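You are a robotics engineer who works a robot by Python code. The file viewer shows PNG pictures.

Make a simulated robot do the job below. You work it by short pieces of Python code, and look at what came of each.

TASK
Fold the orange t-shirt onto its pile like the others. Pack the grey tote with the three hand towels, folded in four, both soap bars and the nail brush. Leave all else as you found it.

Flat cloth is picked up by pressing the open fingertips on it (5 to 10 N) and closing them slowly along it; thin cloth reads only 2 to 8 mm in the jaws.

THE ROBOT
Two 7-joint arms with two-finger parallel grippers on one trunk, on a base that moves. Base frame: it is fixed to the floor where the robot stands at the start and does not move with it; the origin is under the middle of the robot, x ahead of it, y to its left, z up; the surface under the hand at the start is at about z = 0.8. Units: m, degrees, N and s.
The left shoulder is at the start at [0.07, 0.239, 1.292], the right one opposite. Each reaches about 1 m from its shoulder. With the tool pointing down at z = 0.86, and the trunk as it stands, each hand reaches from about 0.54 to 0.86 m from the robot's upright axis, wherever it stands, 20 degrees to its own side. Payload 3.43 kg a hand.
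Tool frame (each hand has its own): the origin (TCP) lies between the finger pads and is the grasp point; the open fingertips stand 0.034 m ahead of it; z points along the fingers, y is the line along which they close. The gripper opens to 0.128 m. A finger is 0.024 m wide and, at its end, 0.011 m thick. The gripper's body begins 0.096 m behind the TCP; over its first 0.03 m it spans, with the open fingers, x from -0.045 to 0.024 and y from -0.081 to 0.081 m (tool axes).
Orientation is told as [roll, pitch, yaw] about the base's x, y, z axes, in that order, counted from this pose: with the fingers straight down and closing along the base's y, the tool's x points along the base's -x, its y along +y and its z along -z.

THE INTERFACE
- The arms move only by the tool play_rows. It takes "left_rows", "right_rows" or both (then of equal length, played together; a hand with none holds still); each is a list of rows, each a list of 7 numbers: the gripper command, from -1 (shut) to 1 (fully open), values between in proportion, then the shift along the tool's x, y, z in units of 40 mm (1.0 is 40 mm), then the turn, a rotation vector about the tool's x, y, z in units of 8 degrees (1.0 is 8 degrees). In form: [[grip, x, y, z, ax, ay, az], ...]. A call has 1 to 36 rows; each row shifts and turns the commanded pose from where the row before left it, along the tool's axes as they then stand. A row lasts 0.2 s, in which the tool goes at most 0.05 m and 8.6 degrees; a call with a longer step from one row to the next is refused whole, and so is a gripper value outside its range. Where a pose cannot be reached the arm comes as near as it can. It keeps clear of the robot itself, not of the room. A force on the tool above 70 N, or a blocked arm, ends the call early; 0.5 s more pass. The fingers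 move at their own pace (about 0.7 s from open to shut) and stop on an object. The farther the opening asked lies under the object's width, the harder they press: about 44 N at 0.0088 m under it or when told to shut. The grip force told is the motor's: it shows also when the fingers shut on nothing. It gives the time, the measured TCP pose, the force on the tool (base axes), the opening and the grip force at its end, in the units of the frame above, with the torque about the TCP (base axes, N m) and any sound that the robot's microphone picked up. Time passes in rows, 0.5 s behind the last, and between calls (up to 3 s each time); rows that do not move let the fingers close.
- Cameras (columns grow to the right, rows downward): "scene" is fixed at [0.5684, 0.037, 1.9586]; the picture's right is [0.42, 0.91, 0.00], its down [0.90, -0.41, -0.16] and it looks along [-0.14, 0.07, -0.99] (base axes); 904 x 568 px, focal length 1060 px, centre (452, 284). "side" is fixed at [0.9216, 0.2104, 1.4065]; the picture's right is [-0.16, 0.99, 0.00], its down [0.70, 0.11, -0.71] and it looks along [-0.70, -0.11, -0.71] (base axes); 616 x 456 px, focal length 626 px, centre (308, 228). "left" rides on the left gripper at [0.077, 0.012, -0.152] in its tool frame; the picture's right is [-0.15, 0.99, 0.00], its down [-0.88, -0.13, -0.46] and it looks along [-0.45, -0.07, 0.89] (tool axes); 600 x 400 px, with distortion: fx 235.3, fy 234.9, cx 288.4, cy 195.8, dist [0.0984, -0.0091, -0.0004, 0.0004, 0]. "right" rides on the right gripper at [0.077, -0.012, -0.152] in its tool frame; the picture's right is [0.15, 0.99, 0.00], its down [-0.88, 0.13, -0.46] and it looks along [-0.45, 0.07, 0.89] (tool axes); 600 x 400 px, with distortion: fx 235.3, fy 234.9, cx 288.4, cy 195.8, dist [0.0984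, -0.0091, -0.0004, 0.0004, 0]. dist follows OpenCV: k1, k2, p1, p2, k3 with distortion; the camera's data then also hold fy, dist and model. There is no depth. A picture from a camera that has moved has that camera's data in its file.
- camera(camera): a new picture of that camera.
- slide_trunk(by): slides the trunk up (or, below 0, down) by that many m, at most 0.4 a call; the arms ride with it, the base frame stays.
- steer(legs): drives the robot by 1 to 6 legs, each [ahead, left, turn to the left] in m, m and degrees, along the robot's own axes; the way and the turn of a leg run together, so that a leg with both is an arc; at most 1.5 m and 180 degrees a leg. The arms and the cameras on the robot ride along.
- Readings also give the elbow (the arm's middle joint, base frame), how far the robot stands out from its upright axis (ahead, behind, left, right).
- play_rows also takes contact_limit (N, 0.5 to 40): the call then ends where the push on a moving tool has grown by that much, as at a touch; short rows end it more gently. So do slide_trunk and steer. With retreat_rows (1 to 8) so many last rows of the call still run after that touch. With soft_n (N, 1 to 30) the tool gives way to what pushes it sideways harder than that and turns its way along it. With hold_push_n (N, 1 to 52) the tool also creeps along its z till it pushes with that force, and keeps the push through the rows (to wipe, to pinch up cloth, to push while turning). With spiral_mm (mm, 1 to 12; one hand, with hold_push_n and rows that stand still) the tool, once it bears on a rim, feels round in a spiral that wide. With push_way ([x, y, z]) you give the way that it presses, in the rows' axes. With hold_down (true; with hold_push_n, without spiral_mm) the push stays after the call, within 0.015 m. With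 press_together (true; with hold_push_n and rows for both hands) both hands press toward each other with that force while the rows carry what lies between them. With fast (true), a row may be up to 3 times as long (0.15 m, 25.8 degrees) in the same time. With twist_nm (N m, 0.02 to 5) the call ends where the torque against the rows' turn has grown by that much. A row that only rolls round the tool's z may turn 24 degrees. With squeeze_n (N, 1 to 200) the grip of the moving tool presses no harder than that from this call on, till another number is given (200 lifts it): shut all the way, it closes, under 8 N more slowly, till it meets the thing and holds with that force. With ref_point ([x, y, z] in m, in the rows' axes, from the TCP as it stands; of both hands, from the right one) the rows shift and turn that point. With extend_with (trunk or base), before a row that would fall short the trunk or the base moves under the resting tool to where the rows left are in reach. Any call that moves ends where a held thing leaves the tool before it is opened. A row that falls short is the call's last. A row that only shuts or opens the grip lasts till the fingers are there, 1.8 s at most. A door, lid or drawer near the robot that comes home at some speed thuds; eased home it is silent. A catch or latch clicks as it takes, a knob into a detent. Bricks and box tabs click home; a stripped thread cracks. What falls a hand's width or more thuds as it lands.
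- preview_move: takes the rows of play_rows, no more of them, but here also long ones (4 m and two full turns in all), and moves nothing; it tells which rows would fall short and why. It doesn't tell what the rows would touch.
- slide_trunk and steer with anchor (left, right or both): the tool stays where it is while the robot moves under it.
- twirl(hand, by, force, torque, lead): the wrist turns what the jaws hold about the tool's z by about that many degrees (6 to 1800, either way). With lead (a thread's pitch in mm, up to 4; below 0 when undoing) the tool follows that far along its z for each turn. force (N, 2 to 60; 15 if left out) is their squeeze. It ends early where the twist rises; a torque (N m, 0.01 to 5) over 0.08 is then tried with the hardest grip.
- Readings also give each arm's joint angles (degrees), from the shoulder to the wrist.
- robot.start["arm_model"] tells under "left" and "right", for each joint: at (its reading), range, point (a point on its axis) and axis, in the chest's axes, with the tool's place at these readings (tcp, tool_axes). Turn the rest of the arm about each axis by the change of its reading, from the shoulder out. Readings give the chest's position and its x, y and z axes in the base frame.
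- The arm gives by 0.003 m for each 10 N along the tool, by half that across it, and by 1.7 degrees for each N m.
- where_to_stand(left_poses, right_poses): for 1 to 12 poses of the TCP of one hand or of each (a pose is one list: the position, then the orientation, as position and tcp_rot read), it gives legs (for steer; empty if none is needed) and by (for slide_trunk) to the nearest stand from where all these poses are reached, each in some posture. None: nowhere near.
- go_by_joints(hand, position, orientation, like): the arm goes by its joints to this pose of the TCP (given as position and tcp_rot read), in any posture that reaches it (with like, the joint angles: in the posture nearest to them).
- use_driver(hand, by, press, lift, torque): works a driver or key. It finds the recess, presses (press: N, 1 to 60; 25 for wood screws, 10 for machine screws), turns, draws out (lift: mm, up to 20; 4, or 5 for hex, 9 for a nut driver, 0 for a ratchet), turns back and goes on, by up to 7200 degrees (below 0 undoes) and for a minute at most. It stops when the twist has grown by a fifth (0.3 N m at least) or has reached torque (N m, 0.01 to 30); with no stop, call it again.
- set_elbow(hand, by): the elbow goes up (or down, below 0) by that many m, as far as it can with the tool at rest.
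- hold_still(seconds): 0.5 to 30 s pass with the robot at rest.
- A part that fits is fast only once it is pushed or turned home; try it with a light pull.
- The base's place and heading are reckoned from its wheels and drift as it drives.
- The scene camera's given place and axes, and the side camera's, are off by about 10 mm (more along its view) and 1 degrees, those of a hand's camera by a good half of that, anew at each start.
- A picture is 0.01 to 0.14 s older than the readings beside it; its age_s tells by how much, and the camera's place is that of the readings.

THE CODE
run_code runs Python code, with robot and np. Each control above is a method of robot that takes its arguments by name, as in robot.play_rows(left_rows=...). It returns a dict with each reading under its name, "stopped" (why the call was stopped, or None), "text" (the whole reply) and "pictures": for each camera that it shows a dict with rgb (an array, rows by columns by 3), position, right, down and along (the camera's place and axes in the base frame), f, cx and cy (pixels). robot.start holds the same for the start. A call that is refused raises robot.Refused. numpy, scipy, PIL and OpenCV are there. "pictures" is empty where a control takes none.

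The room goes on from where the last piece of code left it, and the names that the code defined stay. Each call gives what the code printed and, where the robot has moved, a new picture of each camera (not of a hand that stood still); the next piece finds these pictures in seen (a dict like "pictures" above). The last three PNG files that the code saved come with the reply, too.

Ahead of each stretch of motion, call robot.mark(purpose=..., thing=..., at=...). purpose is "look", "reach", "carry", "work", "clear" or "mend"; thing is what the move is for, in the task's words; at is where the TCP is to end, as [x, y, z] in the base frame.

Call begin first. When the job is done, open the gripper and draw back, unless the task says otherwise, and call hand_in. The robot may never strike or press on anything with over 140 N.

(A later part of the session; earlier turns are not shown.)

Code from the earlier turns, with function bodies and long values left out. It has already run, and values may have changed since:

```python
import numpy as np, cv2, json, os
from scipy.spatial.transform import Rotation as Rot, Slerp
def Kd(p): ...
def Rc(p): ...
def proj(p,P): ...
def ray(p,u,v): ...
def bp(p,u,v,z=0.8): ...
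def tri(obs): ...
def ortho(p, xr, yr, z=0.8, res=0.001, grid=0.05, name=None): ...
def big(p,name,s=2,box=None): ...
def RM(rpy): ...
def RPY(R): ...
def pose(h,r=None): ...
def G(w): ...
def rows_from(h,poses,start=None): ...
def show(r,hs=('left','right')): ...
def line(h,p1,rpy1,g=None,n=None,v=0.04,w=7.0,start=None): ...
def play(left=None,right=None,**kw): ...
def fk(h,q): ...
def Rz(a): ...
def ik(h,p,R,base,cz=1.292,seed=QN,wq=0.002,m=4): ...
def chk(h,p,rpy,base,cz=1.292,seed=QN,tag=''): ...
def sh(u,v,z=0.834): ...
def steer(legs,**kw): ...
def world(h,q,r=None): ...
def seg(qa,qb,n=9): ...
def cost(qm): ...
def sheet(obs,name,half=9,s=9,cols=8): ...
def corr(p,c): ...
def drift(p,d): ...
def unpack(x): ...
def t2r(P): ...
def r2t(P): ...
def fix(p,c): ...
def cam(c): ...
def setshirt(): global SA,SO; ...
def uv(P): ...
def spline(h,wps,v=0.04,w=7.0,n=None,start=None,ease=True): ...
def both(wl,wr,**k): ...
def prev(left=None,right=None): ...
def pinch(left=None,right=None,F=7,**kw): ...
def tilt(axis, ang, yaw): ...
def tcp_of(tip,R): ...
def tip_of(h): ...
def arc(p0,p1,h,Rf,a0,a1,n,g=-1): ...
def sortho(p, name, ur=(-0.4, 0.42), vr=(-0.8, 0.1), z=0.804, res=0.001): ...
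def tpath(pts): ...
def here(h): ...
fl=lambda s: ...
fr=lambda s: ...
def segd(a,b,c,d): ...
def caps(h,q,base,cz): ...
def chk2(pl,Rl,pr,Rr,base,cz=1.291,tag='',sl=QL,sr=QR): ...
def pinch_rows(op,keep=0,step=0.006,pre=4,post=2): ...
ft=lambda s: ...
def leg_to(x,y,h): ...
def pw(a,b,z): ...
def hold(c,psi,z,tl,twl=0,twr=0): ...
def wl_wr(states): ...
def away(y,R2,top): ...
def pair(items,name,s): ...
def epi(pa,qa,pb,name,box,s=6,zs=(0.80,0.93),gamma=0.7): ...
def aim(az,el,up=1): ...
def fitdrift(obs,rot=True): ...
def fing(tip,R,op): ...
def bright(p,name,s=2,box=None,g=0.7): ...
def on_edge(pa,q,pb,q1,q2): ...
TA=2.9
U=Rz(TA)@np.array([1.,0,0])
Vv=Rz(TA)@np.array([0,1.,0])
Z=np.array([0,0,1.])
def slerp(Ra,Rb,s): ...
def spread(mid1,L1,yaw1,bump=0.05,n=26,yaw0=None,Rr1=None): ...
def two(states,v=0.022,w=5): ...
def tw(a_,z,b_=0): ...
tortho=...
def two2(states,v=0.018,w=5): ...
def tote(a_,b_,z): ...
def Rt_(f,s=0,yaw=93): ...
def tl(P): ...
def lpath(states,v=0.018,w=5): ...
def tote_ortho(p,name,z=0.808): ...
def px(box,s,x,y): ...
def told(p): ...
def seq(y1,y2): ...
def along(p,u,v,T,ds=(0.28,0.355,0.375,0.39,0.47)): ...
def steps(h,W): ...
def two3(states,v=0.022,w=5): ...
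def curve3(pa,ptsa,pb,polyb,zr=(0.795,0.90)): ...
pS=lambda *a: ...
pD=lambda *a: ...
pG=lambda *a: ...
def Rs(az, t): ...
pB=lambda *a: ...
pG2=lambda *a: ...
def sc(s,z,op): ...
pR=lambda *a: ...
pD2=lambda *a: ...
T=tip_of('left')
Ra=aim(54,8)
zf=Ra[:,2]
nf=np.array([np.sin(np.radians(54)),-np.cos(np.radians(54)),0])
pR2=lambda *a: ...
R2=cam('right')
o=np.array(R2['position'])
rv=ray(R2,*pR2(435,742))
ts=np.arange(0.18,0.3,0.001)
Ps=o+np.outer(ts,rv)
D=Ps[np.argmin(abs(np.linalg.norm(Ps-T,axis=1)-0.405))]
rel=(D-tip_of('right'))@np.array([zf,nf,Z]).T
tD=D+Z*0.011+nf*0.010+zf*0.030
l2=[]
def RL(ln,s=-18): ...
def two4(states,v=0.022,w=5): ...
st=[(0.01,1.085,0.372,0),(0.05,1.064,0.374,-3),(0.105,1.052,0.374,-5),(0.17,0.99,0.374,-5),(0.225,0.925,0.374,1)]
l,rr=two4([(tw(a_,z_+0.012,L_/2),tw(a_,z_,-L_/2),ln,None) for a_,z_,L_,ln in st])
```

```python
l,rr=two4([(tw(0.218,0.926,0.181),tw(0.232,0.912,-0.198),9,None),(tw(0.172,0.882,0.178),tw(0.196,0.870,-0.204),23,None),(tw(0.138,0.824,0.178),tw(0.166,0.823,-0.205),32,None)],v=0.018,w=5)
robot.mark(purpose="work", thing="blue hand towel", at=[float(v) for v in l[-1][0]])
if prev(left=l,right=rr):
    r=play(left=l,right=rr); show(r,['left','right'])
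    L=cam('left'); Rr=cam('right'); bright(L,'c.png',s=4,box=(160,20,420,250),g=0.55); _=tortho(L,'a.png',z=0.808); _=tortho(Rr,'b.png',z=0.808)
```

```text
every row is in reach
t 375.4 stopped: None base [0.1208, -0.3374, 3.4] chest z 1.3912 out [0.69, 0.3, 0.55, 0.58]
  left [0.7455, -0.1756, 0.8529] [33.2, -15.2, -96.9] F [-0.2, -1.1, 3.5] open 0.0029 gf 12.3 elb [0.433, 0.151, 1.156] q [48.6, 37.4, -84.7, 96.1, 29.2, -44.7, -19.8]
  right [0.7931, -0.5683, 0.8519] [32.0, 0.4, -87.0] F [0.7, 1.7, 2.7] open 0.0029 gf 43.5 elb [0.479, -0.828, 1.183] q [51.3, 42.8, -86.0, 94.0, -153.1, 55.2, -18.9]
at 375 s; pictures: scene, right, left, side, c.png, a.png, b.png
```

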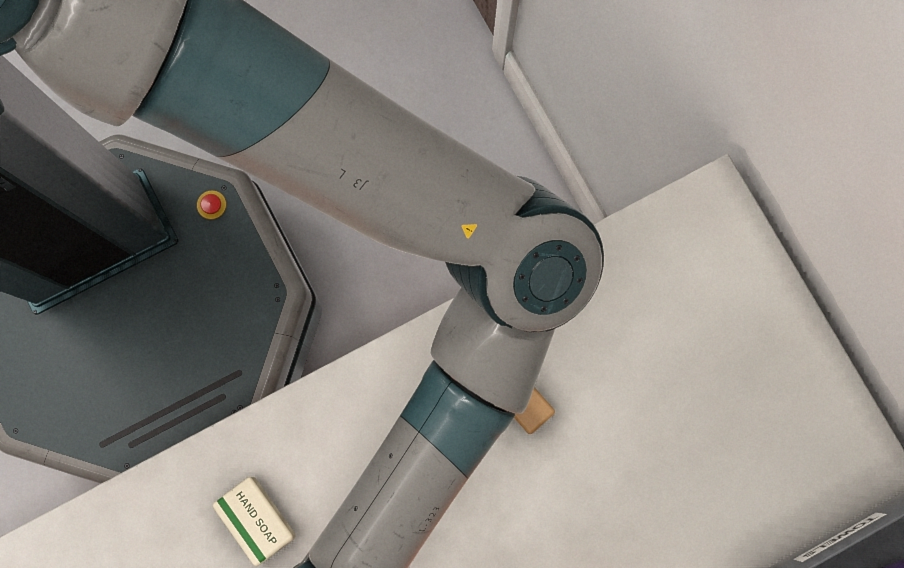

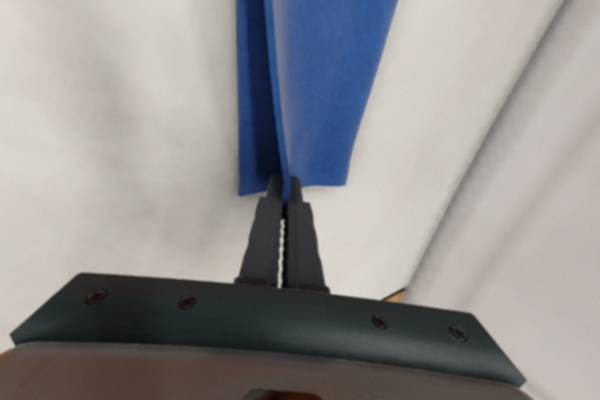

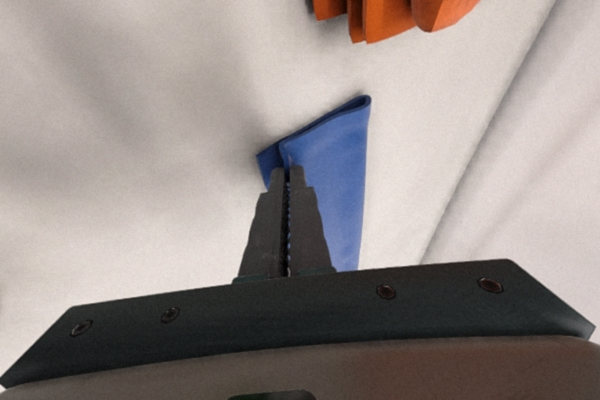

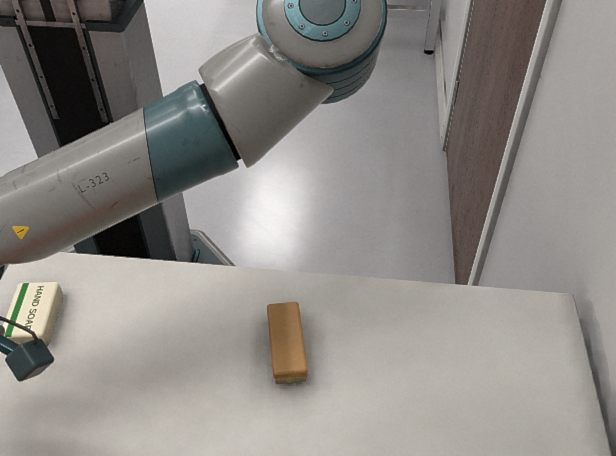

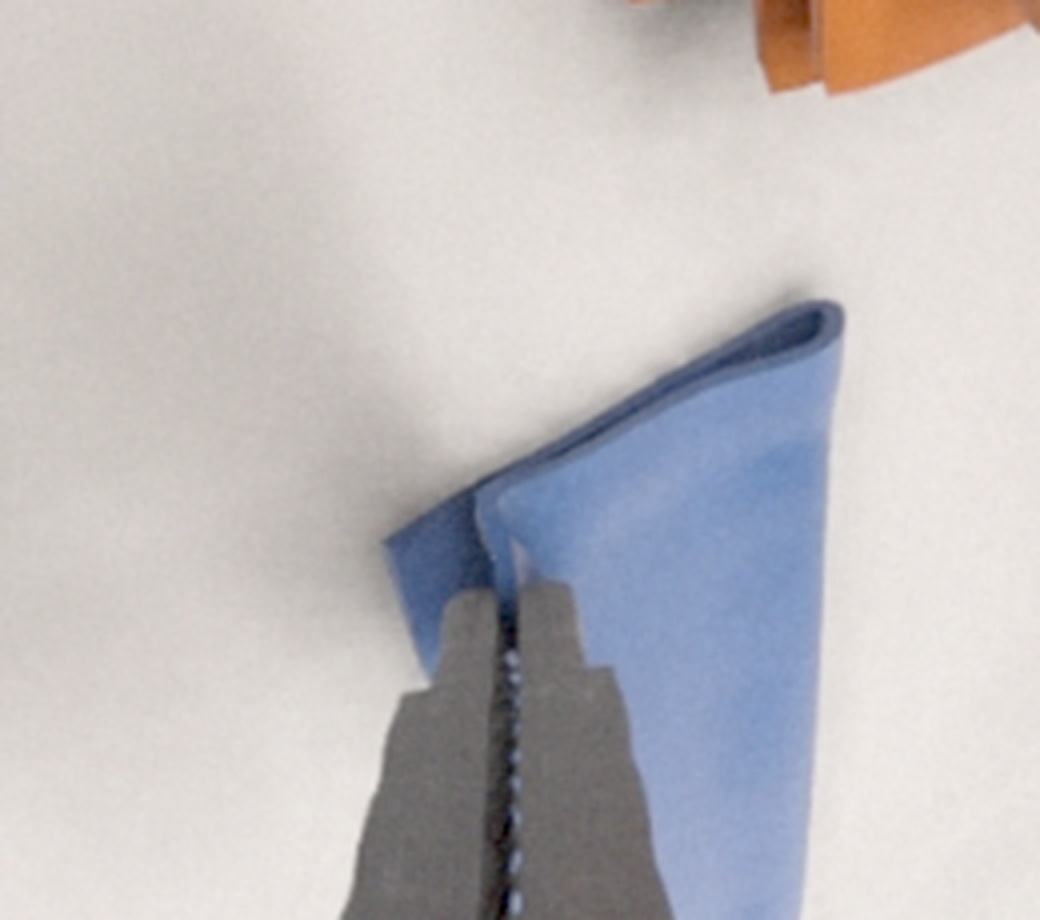

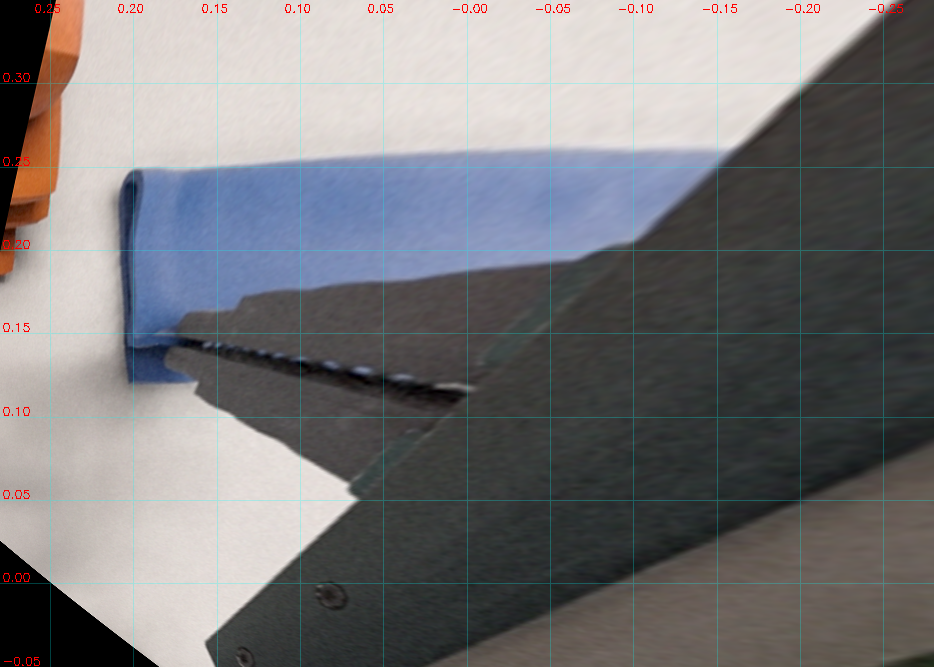

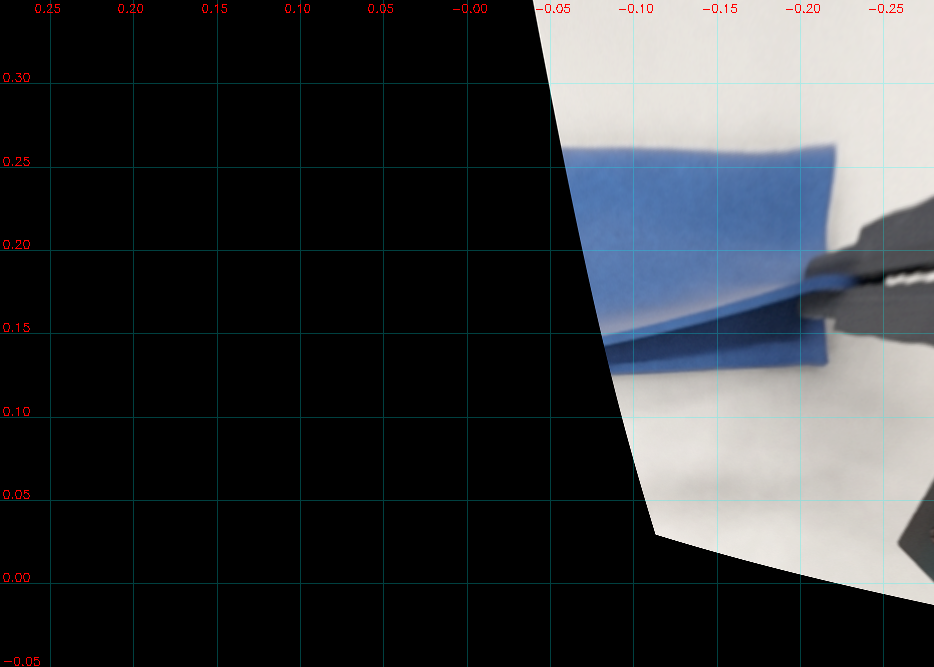

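```python
Rl=RL(32); R_=tilt(Vv,-32,TA-90); Rl2=Rz(14)@RL(24,-12)
robot.mark(purpose="clear", thing="blue hand towel", at=[float(v) for v in tcp_of(tw(0.10,0.895,0.17),Rl2)])
l=tpath([here('left'),(tw(0.138,0.824,0.178),Rl,0.018,2),(tw(0.122,0.827,0.182),Rl,0.020,2),(tw(0.10,0.844,0.186),Rl,0.022,2),(tw(0.10,0.895,0.17),Rl2,0.03,3)])
rr=tpath([here('right'),(tw(0.166,0.823,-0.205),R_,0.018,2),(tw(0.147,0.827,-0.207),R_,0.020,2),(tw(0.120,0.843,-0.209),R_,0.022,2),(tw(0.10,0.895,-0.218),tilt(Vv,-22,TA-85),0.03,3)])
if prev(left=l,right=rr):
    r=play(left=l,right=rr); show(r,['left','right'])
    L=cam('left'); Rr=cam('right'); _=tortho(L,'a.png',z=0.808); _=tortho(Rr,'b.png',z=0.808)
```

```text
every row is in reach
t 377.8 stopped: None base [0.1208, -0.3374, 3.4] chest z 1.3903 out [0.64, 0.3, 0.53, 0.62]
  left [0.7112, -0.1924, 0.9246] [24.5, -11.0, -78.0] F [-0.6, -0.9, 1.4] open 0.03 gf 0.1 elb [0.46, 0.133, 1.167] q [52.2, 34.3, -80.5, 109.0, 33.2, -74.6, -2.4]
  right [0.7331, -0.5831, 0.9259] [21.9, -1.9, -82.4] F [0.3, 0.8, 0.6] open 0.03 gf 0.0 elb [0.473, -0.868, 1.234] q [58.1, 49.9, -85.9, 109.0, -137.3, 68.0, -27.3]
at 378 s; pictures: scene, right, left, side, a.png, b.png
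```

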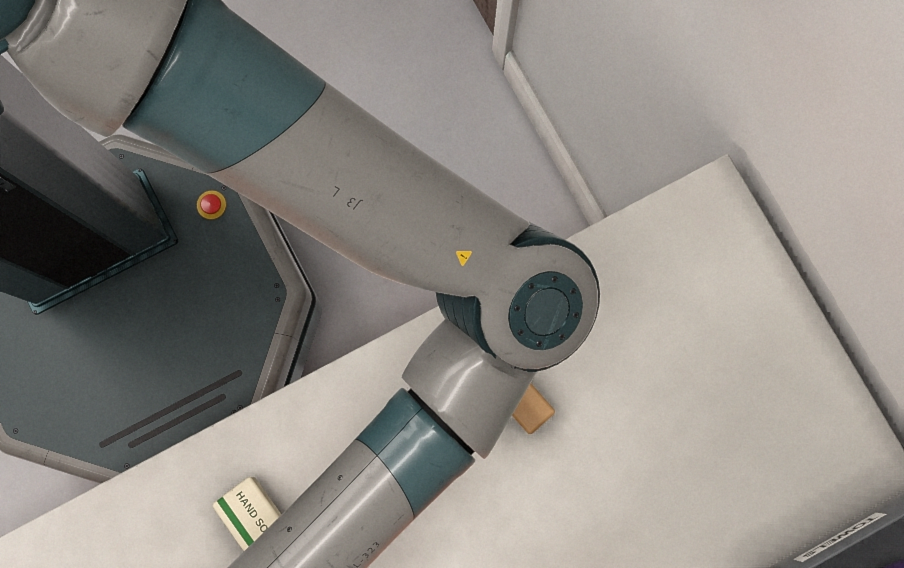

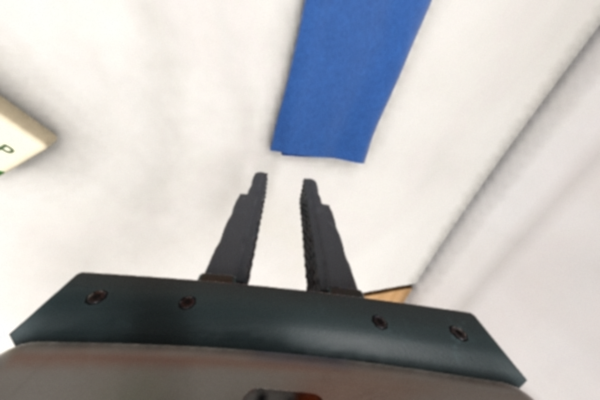

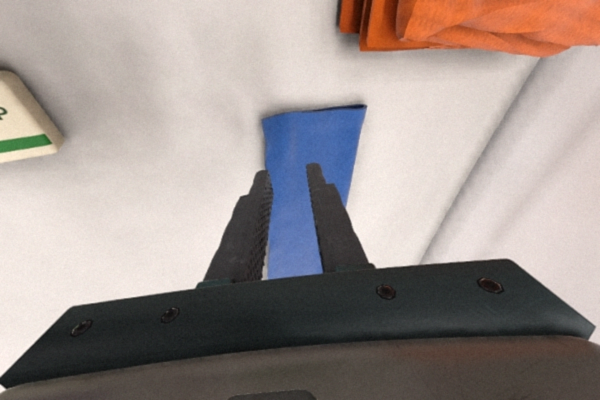

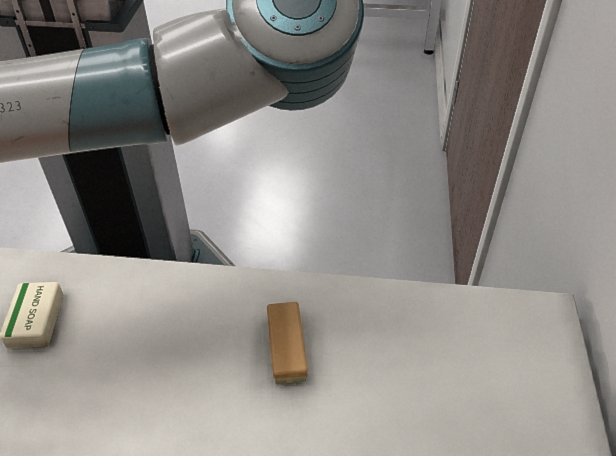

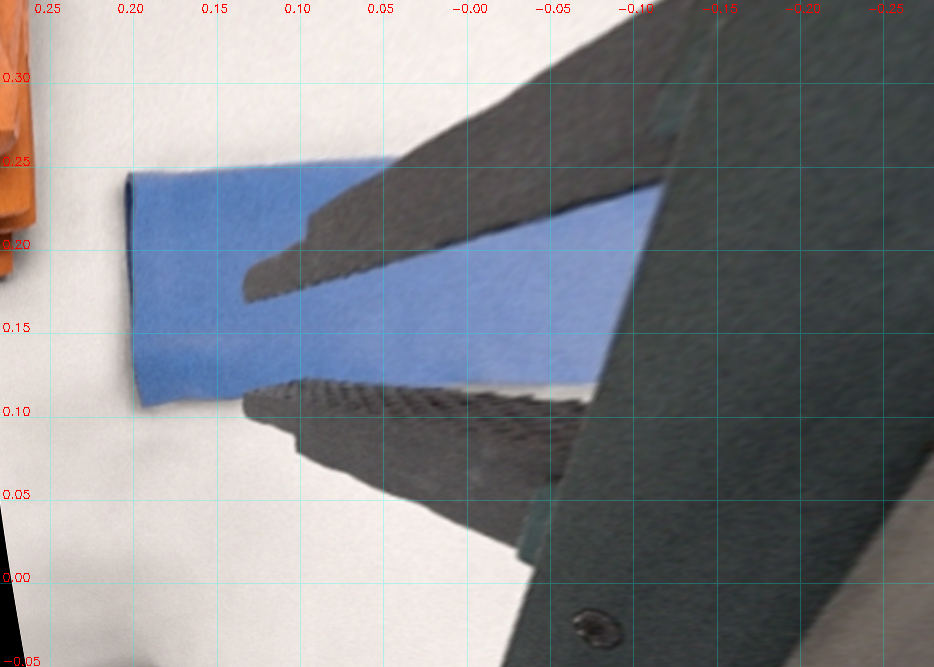

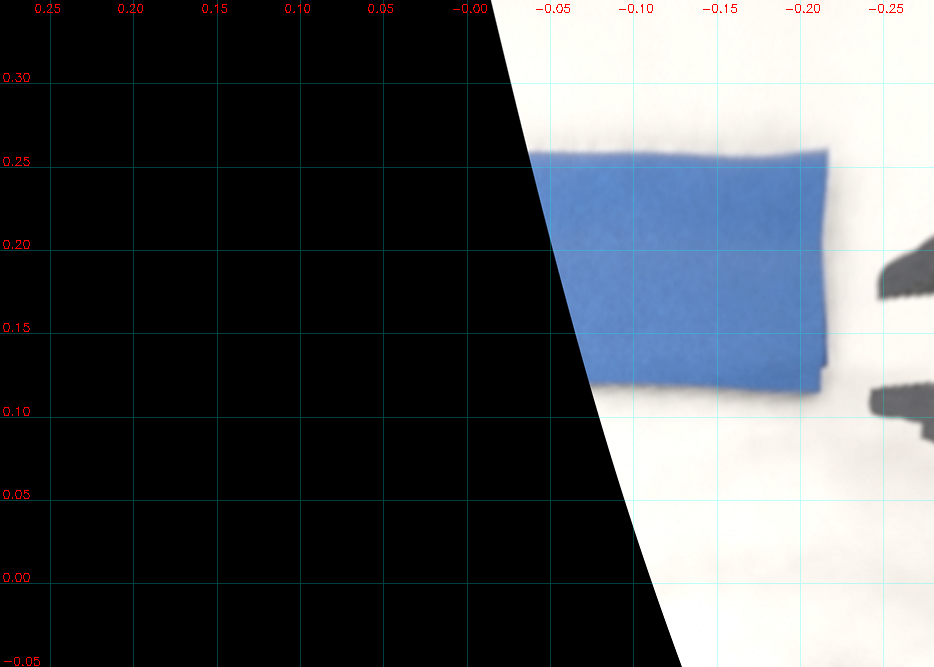

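```python
cB=tw(0.189,0.814,-0.008); Rp=RM([0,0,TA+1.5]); t0=tip_of('left')
Rmid=Rz(-22)@tilt(Vv,-4,TA+1.5)
l=spline('left',[(tcp_of(0.22*t0+0.78*cB+Z*0.04,Rmid),Rmid,0.06),(tcp_of(cB+Z*0.015,Rp),Rp,0.064),(tcp_of(cB,Rp),Rp,0.064)],v=0.022,w=7.5)
Rk=tilt(Vv,-10,TA-60); rr=spline('right',[(tcp_of(tw(0.02,1.02,-0.30),Rk),Rk,0.06)],n=10); rr+= [rr[-1]]*(len(l)-10)
print(len(l),steps('left',l),steps('right',rr))
robot.mark(purpose="reach", thing="blue hand towel", at=[float(v) for v in l[-1][0]])
if prev(left=l,right=rr):
    r=play(left=l,right=rr); show(r,['left','right'])
    L=cam('left'); _=tortho(L,'a.png',z=0.810); print(tip_of('left')-cB); RK=cam('right')
```

```text
14 (np.float64(0.0204), np.float64(7.51)) (np.float64(0.0197), np.float64(3.23))
every row is in reach
t 381.9 stopped: None base [0.1208, -0.3374, 3.4] chest z 1.3909 out [0.76, 0.3, 0.31, 0.69]
  left [0.8274, -0.3696, 0.8453] [0.1, 0.3, 4.2] F [-0.4, -0.3, 0.4] open 0.065 gf 0.0 elb [0.538, -0.242, 1.215] q [61.3, -18.7, -61.5, 12.5, 47.6, -71.1, 32.4]
  right [0.6639, -0.668, 1.0542] [8.5, -5.0, -57.3] F [-0.1, 0.3, 0.2] open 0.0609 gf 0.0 elb [0.422, -0.939, 1.333] q [73.2, 65.2, -86.3, 121.3, -110.7, 78.5, -62.1]
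[ 0.0031 -0.0011 -0.0027]
at 382 s; pictures: scene, right, left, side, a.png
```

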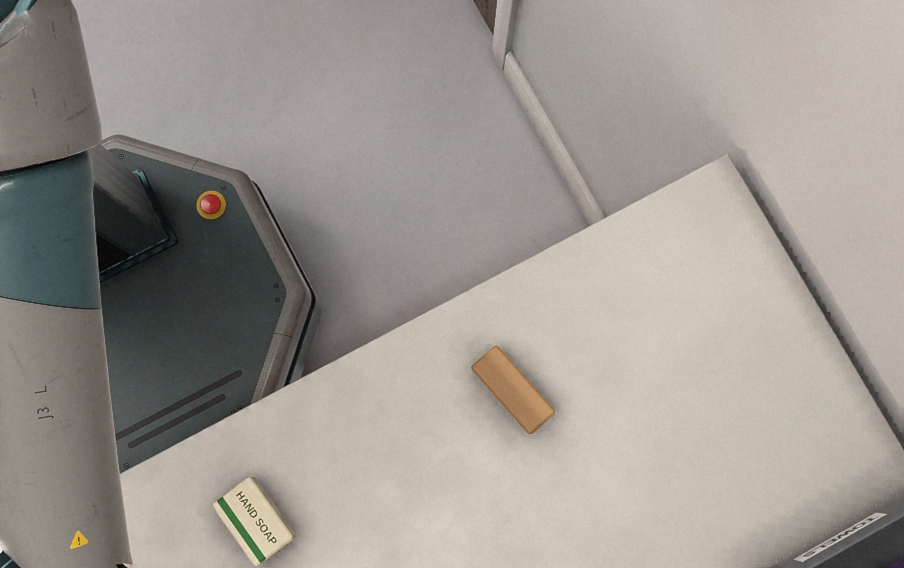

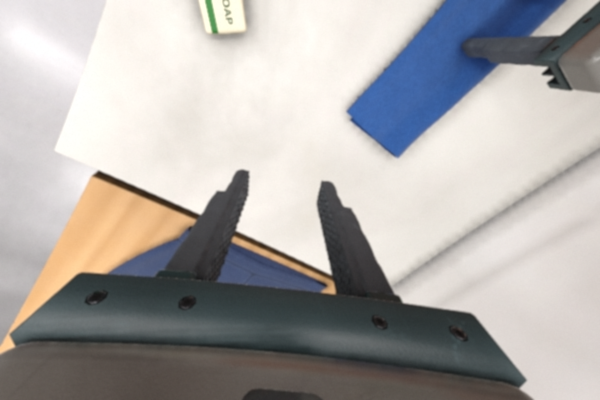

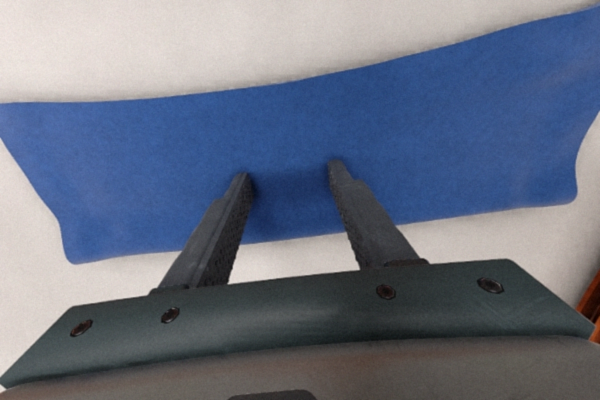

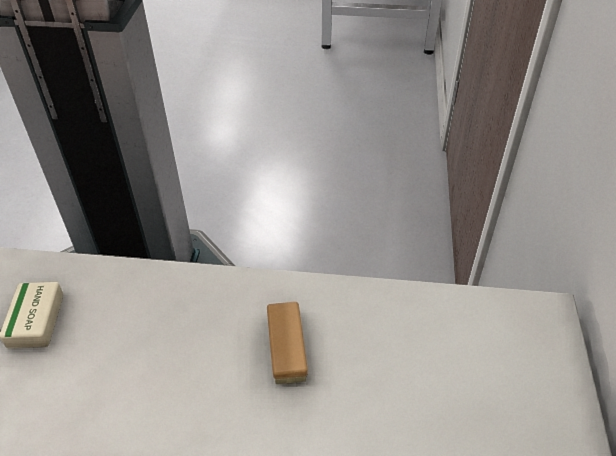

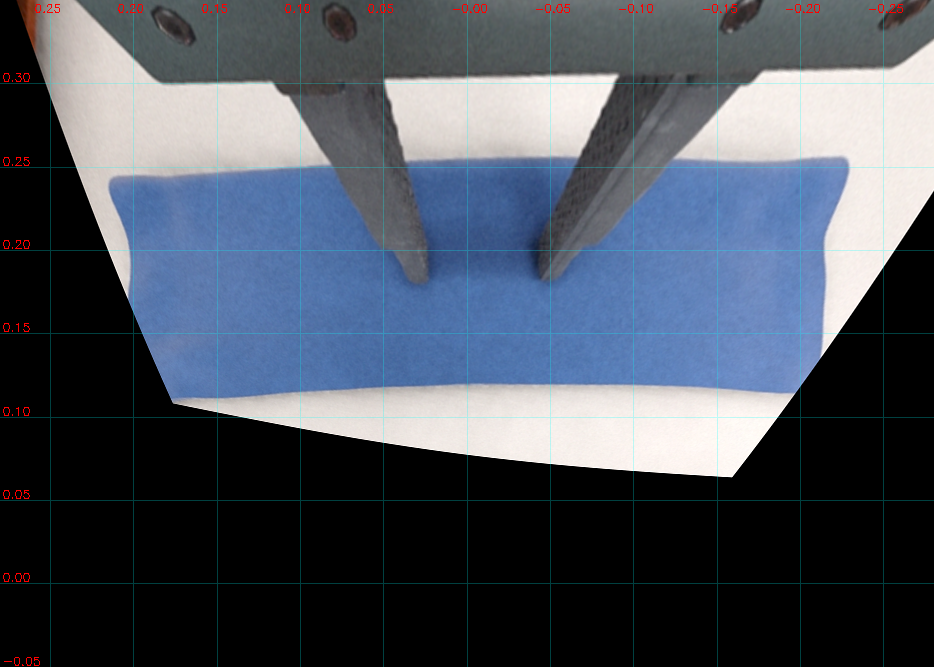

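```python
robot.mark(purpose="work", thing="blue hand towel", at=[float(v) for v in tcp_of(cB-Z*0.007-U*0.003,Rp)])
r=play(left=[(tcp_of(tw(0.186,0.8125,-0.008),Rp),Rp,G(0.064))]); show(r,['left'])
r=pinch(left=pinch_rows(0.064,0.05,step=0.008,pre=5),F=10); show(r,['left'])
L=cam('left'); bright(L,'a.png',s=2,g=0.55)
```

```text
t 383.4 stopped: None base [0.1208, -0.3374, 3.4] chest z 1.3907 out [0.75, 0.3, 0.31, 0.69]
  left [0.8173, -0.3658, 0.8489] [-0.1, -0.1, 4.7] F [-0.2, -0.3, 0.3] open 0.065 gf 0.0 elb [0.536, -0.191, 1.179] q [57.1, -11.4, -62.1, 31.2, 44.9, -78.0, 40.8]
t 386.6 stopped: None base [0.1208, -0.3374, 3.4] chest z 1.3907 out [0.75, 0.3, 0.31, 0.69]
  left [0.82, -0.366, 0.8401] [-0.3, -0.3, 4.3] F [-0.9, -0.2, 10.5] open 0.0083 gf 37.5 elb [0.536, -0.205, 1.185] q [57.7, -13.4, -61.6, 25.5, 45.0, -75.0, 37.8]
at 387 s; pictures: scene, left, side, a.png
```

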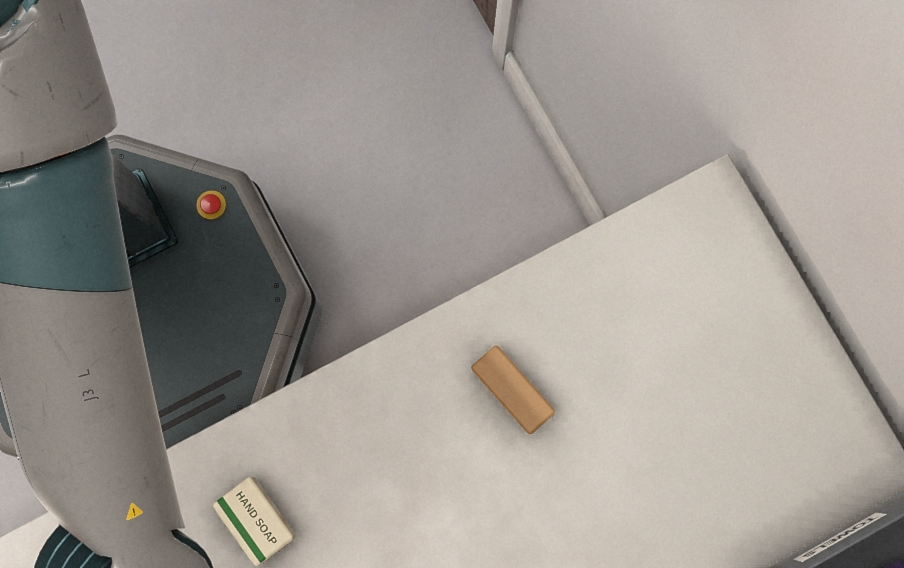

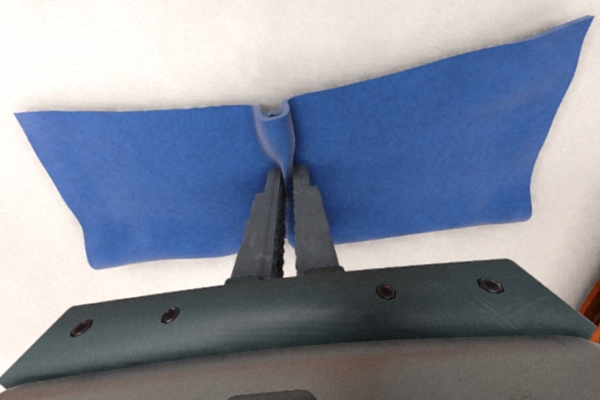

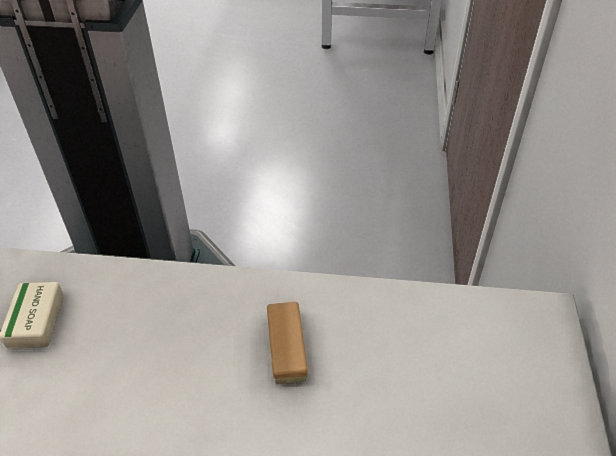

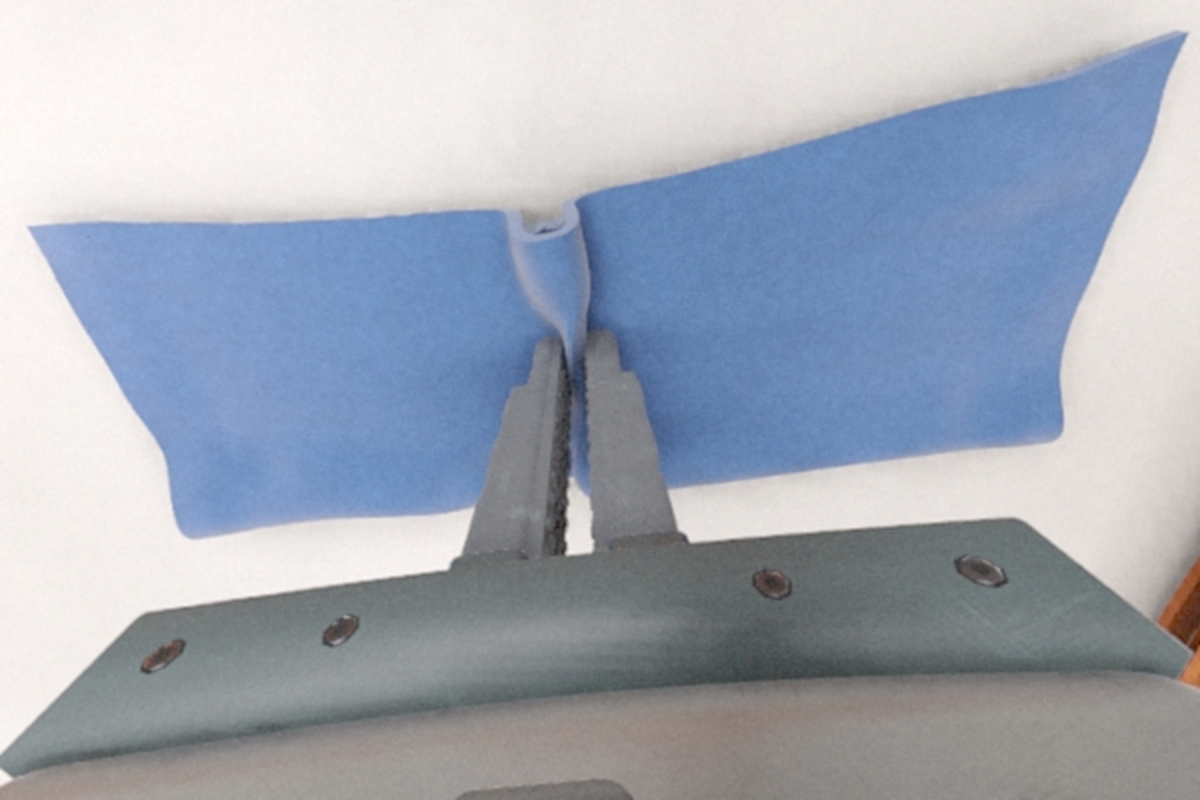

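```python
t0=tip_of('left'); R25=RM([0,0,25])
robot.mark(purpose="carry", thing="blue hand towel", at=[float(v) for v in tcp_of(tote(0.28,0,1.12),Rt_(22))])
l=spline('left',[(tcp_of(t0+Z*0.06,Rp),Rp,None),(tcp_of(t0+Z*0.19,Rp),Rp,None),(tcp_of(np.array([0.80,-0.33,1.125]),R25),R25,None)],v=0.024,w=5)
if prev(left=l):
    r=play(left=l); show(r,['left'])
    L=cam('left'); bright(L,'a.png',s=4,box=(180,40,400,260),g=0.55)
```

```text
every row is in reach
t 391.2 stopped: None base [0.1208, -0.3374, 3.4] chest z 1.3903 out [0.74, 0.3, 0.32, 0.69]
  left [0.7989, -0.3301, 1.1541] [0.2, 0.1, 25.3] F [-0.3, -0.6, -0.1] open 0.008 gf 35.6 elb [0.594, -0.071, 1.303] q [76.3, 4.4, -64.8, 71.6, 68.4, -107.7, 82.9]
at 391 s; pictures: scene, left, side, a.png
```

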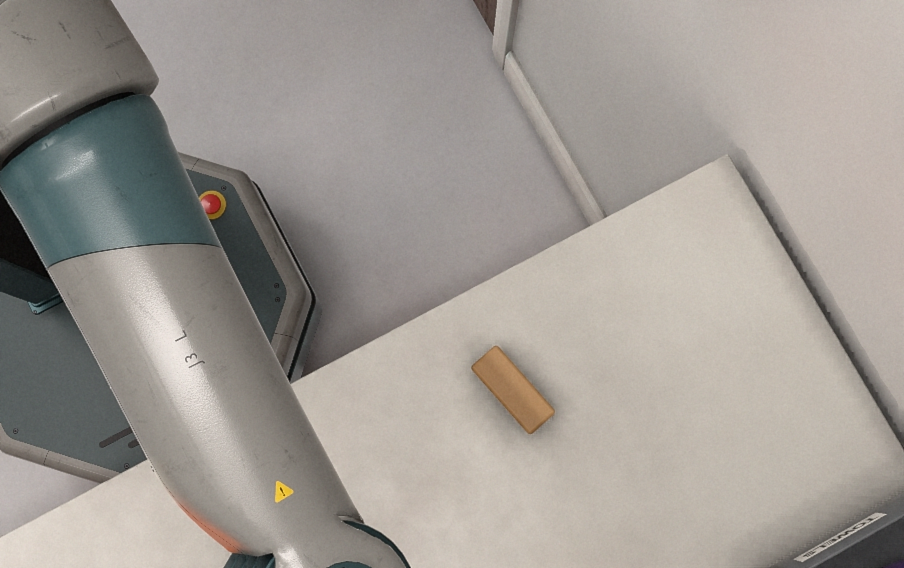

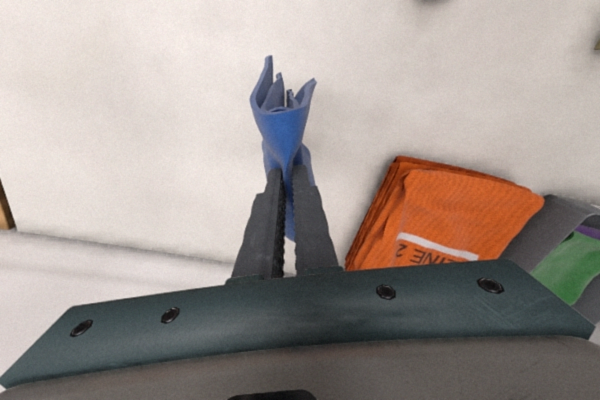

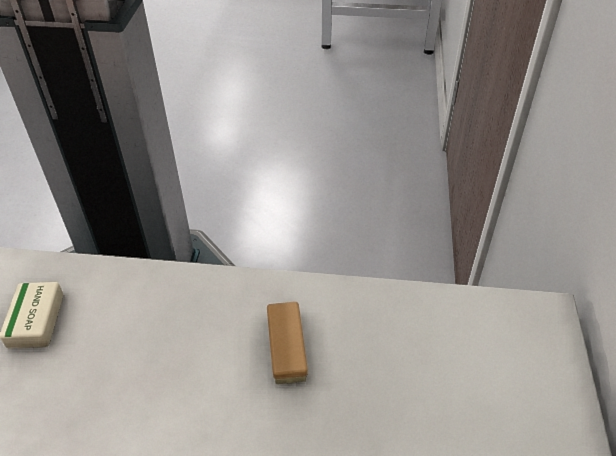

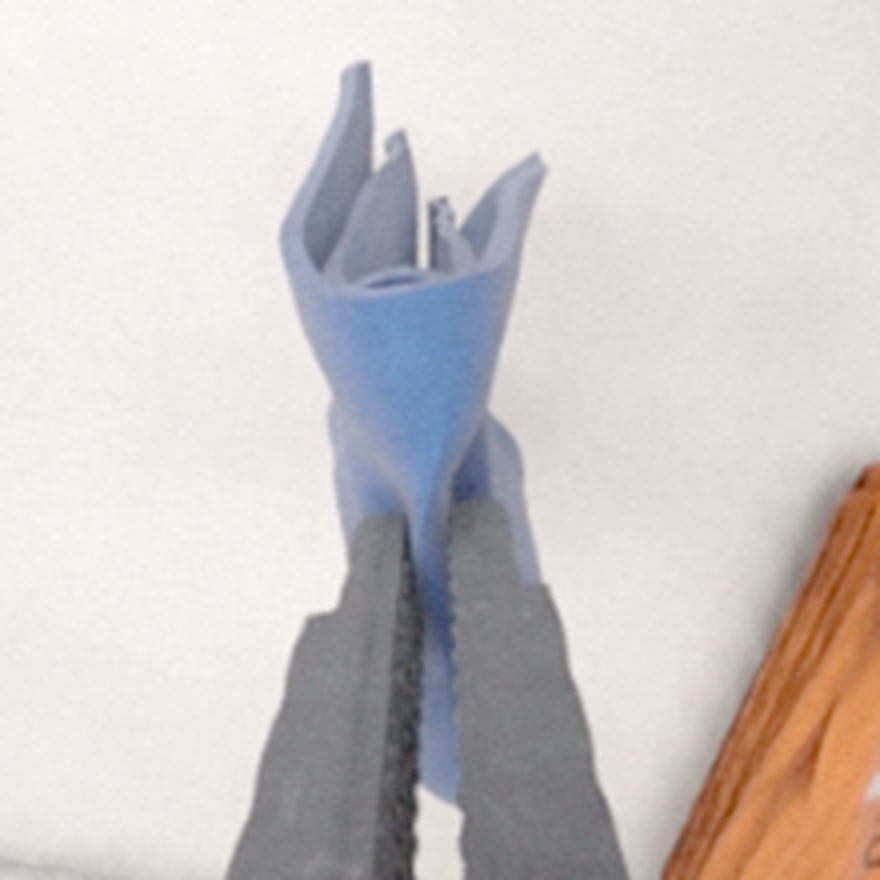

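```python
def Rpitch(yaw,f): return Rz(yaw)@Rot.from_euler('y',-f,degrees=True).as_matrix()@RM([0,0,0])
print(Rpitch(0,25)[:,2])
tests={'s1':(np.array([0.531,-0.184,0.807]),Rpitch(-78,25)),'s2':(np.array([0.539,-0.584,0.807]),Rpitch(-135,25)),'s2b':(np.array([0.539,-0.584,0.807]),Rpitch(45,25)),'brush':(np.array([0.519,0.131,0.81]),Rpitch(-73,0)),'brush2':(np.array([0.519,0.131,0.81]),Rpitch(107,0)),
 'far':(tote(0.294,-0.01,0.808),Rpitch(3,25)),'far30':(tote(0.294,-0.01,0.808),Rpitch(3,32)),'far hi':(tote(0.294,-0.01,0.93),Rpitch(3,25)),'near':(tote(0.024,0,0.81),Rpitch(3,0))}
seeds={'s1':[20,80,-70,125,70,-60,-60],'s2':[60,0,-80,90,60,-70,-20],'s2b':[60,0,-80,90,60,-100,120],'brush':[20,90,-60,125,70,-60,-60],'brush2':[20,90,-60,125,70,-60,130]}
for bs,cz in [((0.35,-0.325,2.9),1.39),((0.35,-0.325,2.9),1.30),((0.30,-0.32,2.9),1.3)]:
    print(bs,cz)
    for k,(P,R) in tests.items():
        q,e,ea,el=ik('left',tcp_of(P,R),R,bs,cz,np.array(seeds.get(k,[50,60,-55,60,75,-55,0]),float)); print('  ',k,q.round(0),round(e,4),round(ea,1),el.round(3))
```

```text
[ 0.4226  0.     -0.9063]
(0.35, -0.325, 2.9) 1.39
   s1 [-10.  50. -58. 138.  21. -64. -14.] 0.0 0.0 [0.359 0.23  1.095]
   s2 [  42.  -11. -104.   92.   56.  -68.  -31.] 0.0 0.0 [ 0.688 -0.174  1.079]
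   s2b [   2.  -19.  -90.   87.  -19. -109.  124.] 0.0369 12.1 [ 0.431 -0.248  0.996]
   brush [  0.  84. -68. 131.  29. -51.  -8.] 0.0 0.0 [0.4   0.346 1.318]
   brush2 [-23.  82. -43. 131.  31. -53. 168.] 0.0 0.0 [0.379 0.343 1.309]
   far [ 56.  35. -54.  10.  86. -42. -38.] 0.015 3.4 [0.714 0.16  1.205]
   far30 [ 54.  35. -49.  10.  92. -38. -46.] 0.0067 1.4 [0.705 0.165 1.195]
   far hi [ 59.  47. -55.  35.  77. -56. -19.] 0.0 0.0 [0.672 0.23  1.248]
   near [ 38.  66. -62.  66.  80. -63.  -2.] 0.0 0.0 [0.524 0.308 1.241]
(0.35, -0.325, 2.9) 1.3
   s1 [-25.  37. -22. 140.  48. -80. -41.] 0.0432 10.8 [0.278 0.167 0.972]
   s2 [  49.  -12. -100.  103.   61.  -75.  -23.] 0.0 0.0 [ 0.722 -0.183  1.026]
   s2b [  25.  -19. -100.  100.   16. -111.  147.] 0.0455 22.2 [ 0.581 -0.239  0.942]
   brush [  7.  96. -69. 140.  40. -49. -11.] 0.0082 2.1 [0.397 0.351 1.314]
   brush2 [ 13.  96. -75. 140.  40. -49. 168.] 0.0083 2.2 [0.393 0.351 1.312]
   far [ 59.  43. -54.  28.  78. -53. -25.] 0.0 0.0 [0.687 0.21  1.147]
   far30 [ 52.  49. -52.  40.  79. -46. -20.] 0.0 0.0 [0.644 0.239 1.131]
   far hi [ 64.  53. -56.  47.  74. -65. -11.] 0.0 0.0 [0.654 0.259 1.195]
   near [ 42.  73. -61.  77.  81. -71.   2.] 0.0 0.0 [0.502 0.329 1.2  ]
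(0.3, -0.32, 2.9) 1.3
   s1 [-11.  39. -31. 140.  47. -85. -30.] 0.0298 7.3 [0.308 0.179 0.956]
   s2 [ 51. -11. -97.  97.  65. -75. -30.] 0.0 0.0 [ 0.684 -0.172  1.038]
   s2b [  30.  -19.  -97.   98.   19. -111.  144.] 0.0452 20.1 [ 0.56  -0.233  0.957]
   brush [ 14.  91. -67. 140.  46. -59. -14.] 0.0 0.0 [0.356 0.356 1.279]
   brush2 [ 14.  91. -67. 140.  46. -59. 166.] 0.0 0.0 [0.356 0.356 1.279]
   far [ 65.  34. -56.  10.  81. -48. -33.] 0.0148 3.7 [0.691 0.162 1.164]
   far30 [ 63.  35. -50.  10.  83. -45. -39.] 0.005 1.2 [0.683 0.168 1.155]
   far hi [ 73.  39. -56.  19.  75. -63. -26.] 0.0001 0.0 [0.686 0.194 1.22 ]
   near [ 48.  66. -61.  68.  79. -75.  -1.] 0.0 0.0 [0.497 0.315 1.178]
at 391 s; pictures: none, as the robot has not moved
```

```python
r=steer([leg_to(0.349,-0.322,2.9)]); show(r,['left'])
R60=Rt_(10,0,60)
l=spline('left',[(tcp_of(np.array([1.03,0.05,1.14]),R60),R60,None),(tcp_of(tote(0.275,-0.06,1.13),Rt_(20,0,86)),Rt_(20,0,86),None),(tcp_of(tote(0.28,0,1.10),Rt_(22)),Rt_(22),None)],v=0.034,w=6)
if prev(left=l):
    r=play(left=l); show(r,['left'])
    L=cam('left'); LT3=L; bright(L,'a.png',s=3,box=(200,0,600,260),g=0.55); _=tote_ortho(L,'b.png',z=0.842)
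```

```text
t 396.5 stopped: None base [0.3342, -0.3262, 2.1] chest z 1.3903 out [0.73, 0.3, 0.32, 0.69]
  left [1.0187, -0.3268, 1.1548] [0.2, 0.0, 24.5] F [-0.3, 0.1, -0.5] open 0.008 gf 36.7 elb [0.818, -0.065, 1.303] q [76.4, 4.4, -64.7, 71.6, 68.3, -107.7, 82.9]
every row is in reach
t 402.0 stopped: None base [0.3341, -0.3262, 2.1] chest z 1.3902 out [0.78, 0.3, 0.72, 0.69]
  left [1.0636, 0.3819, 1.1307] [-21.8, -0.1, 93.0] F [-0.3, -0.9, 0.3] open 0.0076 gf 34.2 elb [0.658, 0.251, 1.328] q [73.4, 52.8, -55.9, 42.7, 73.1, -75.0, 75.9]
at 402 s; pictures: scene, right, left, side, a.png, b.png
```

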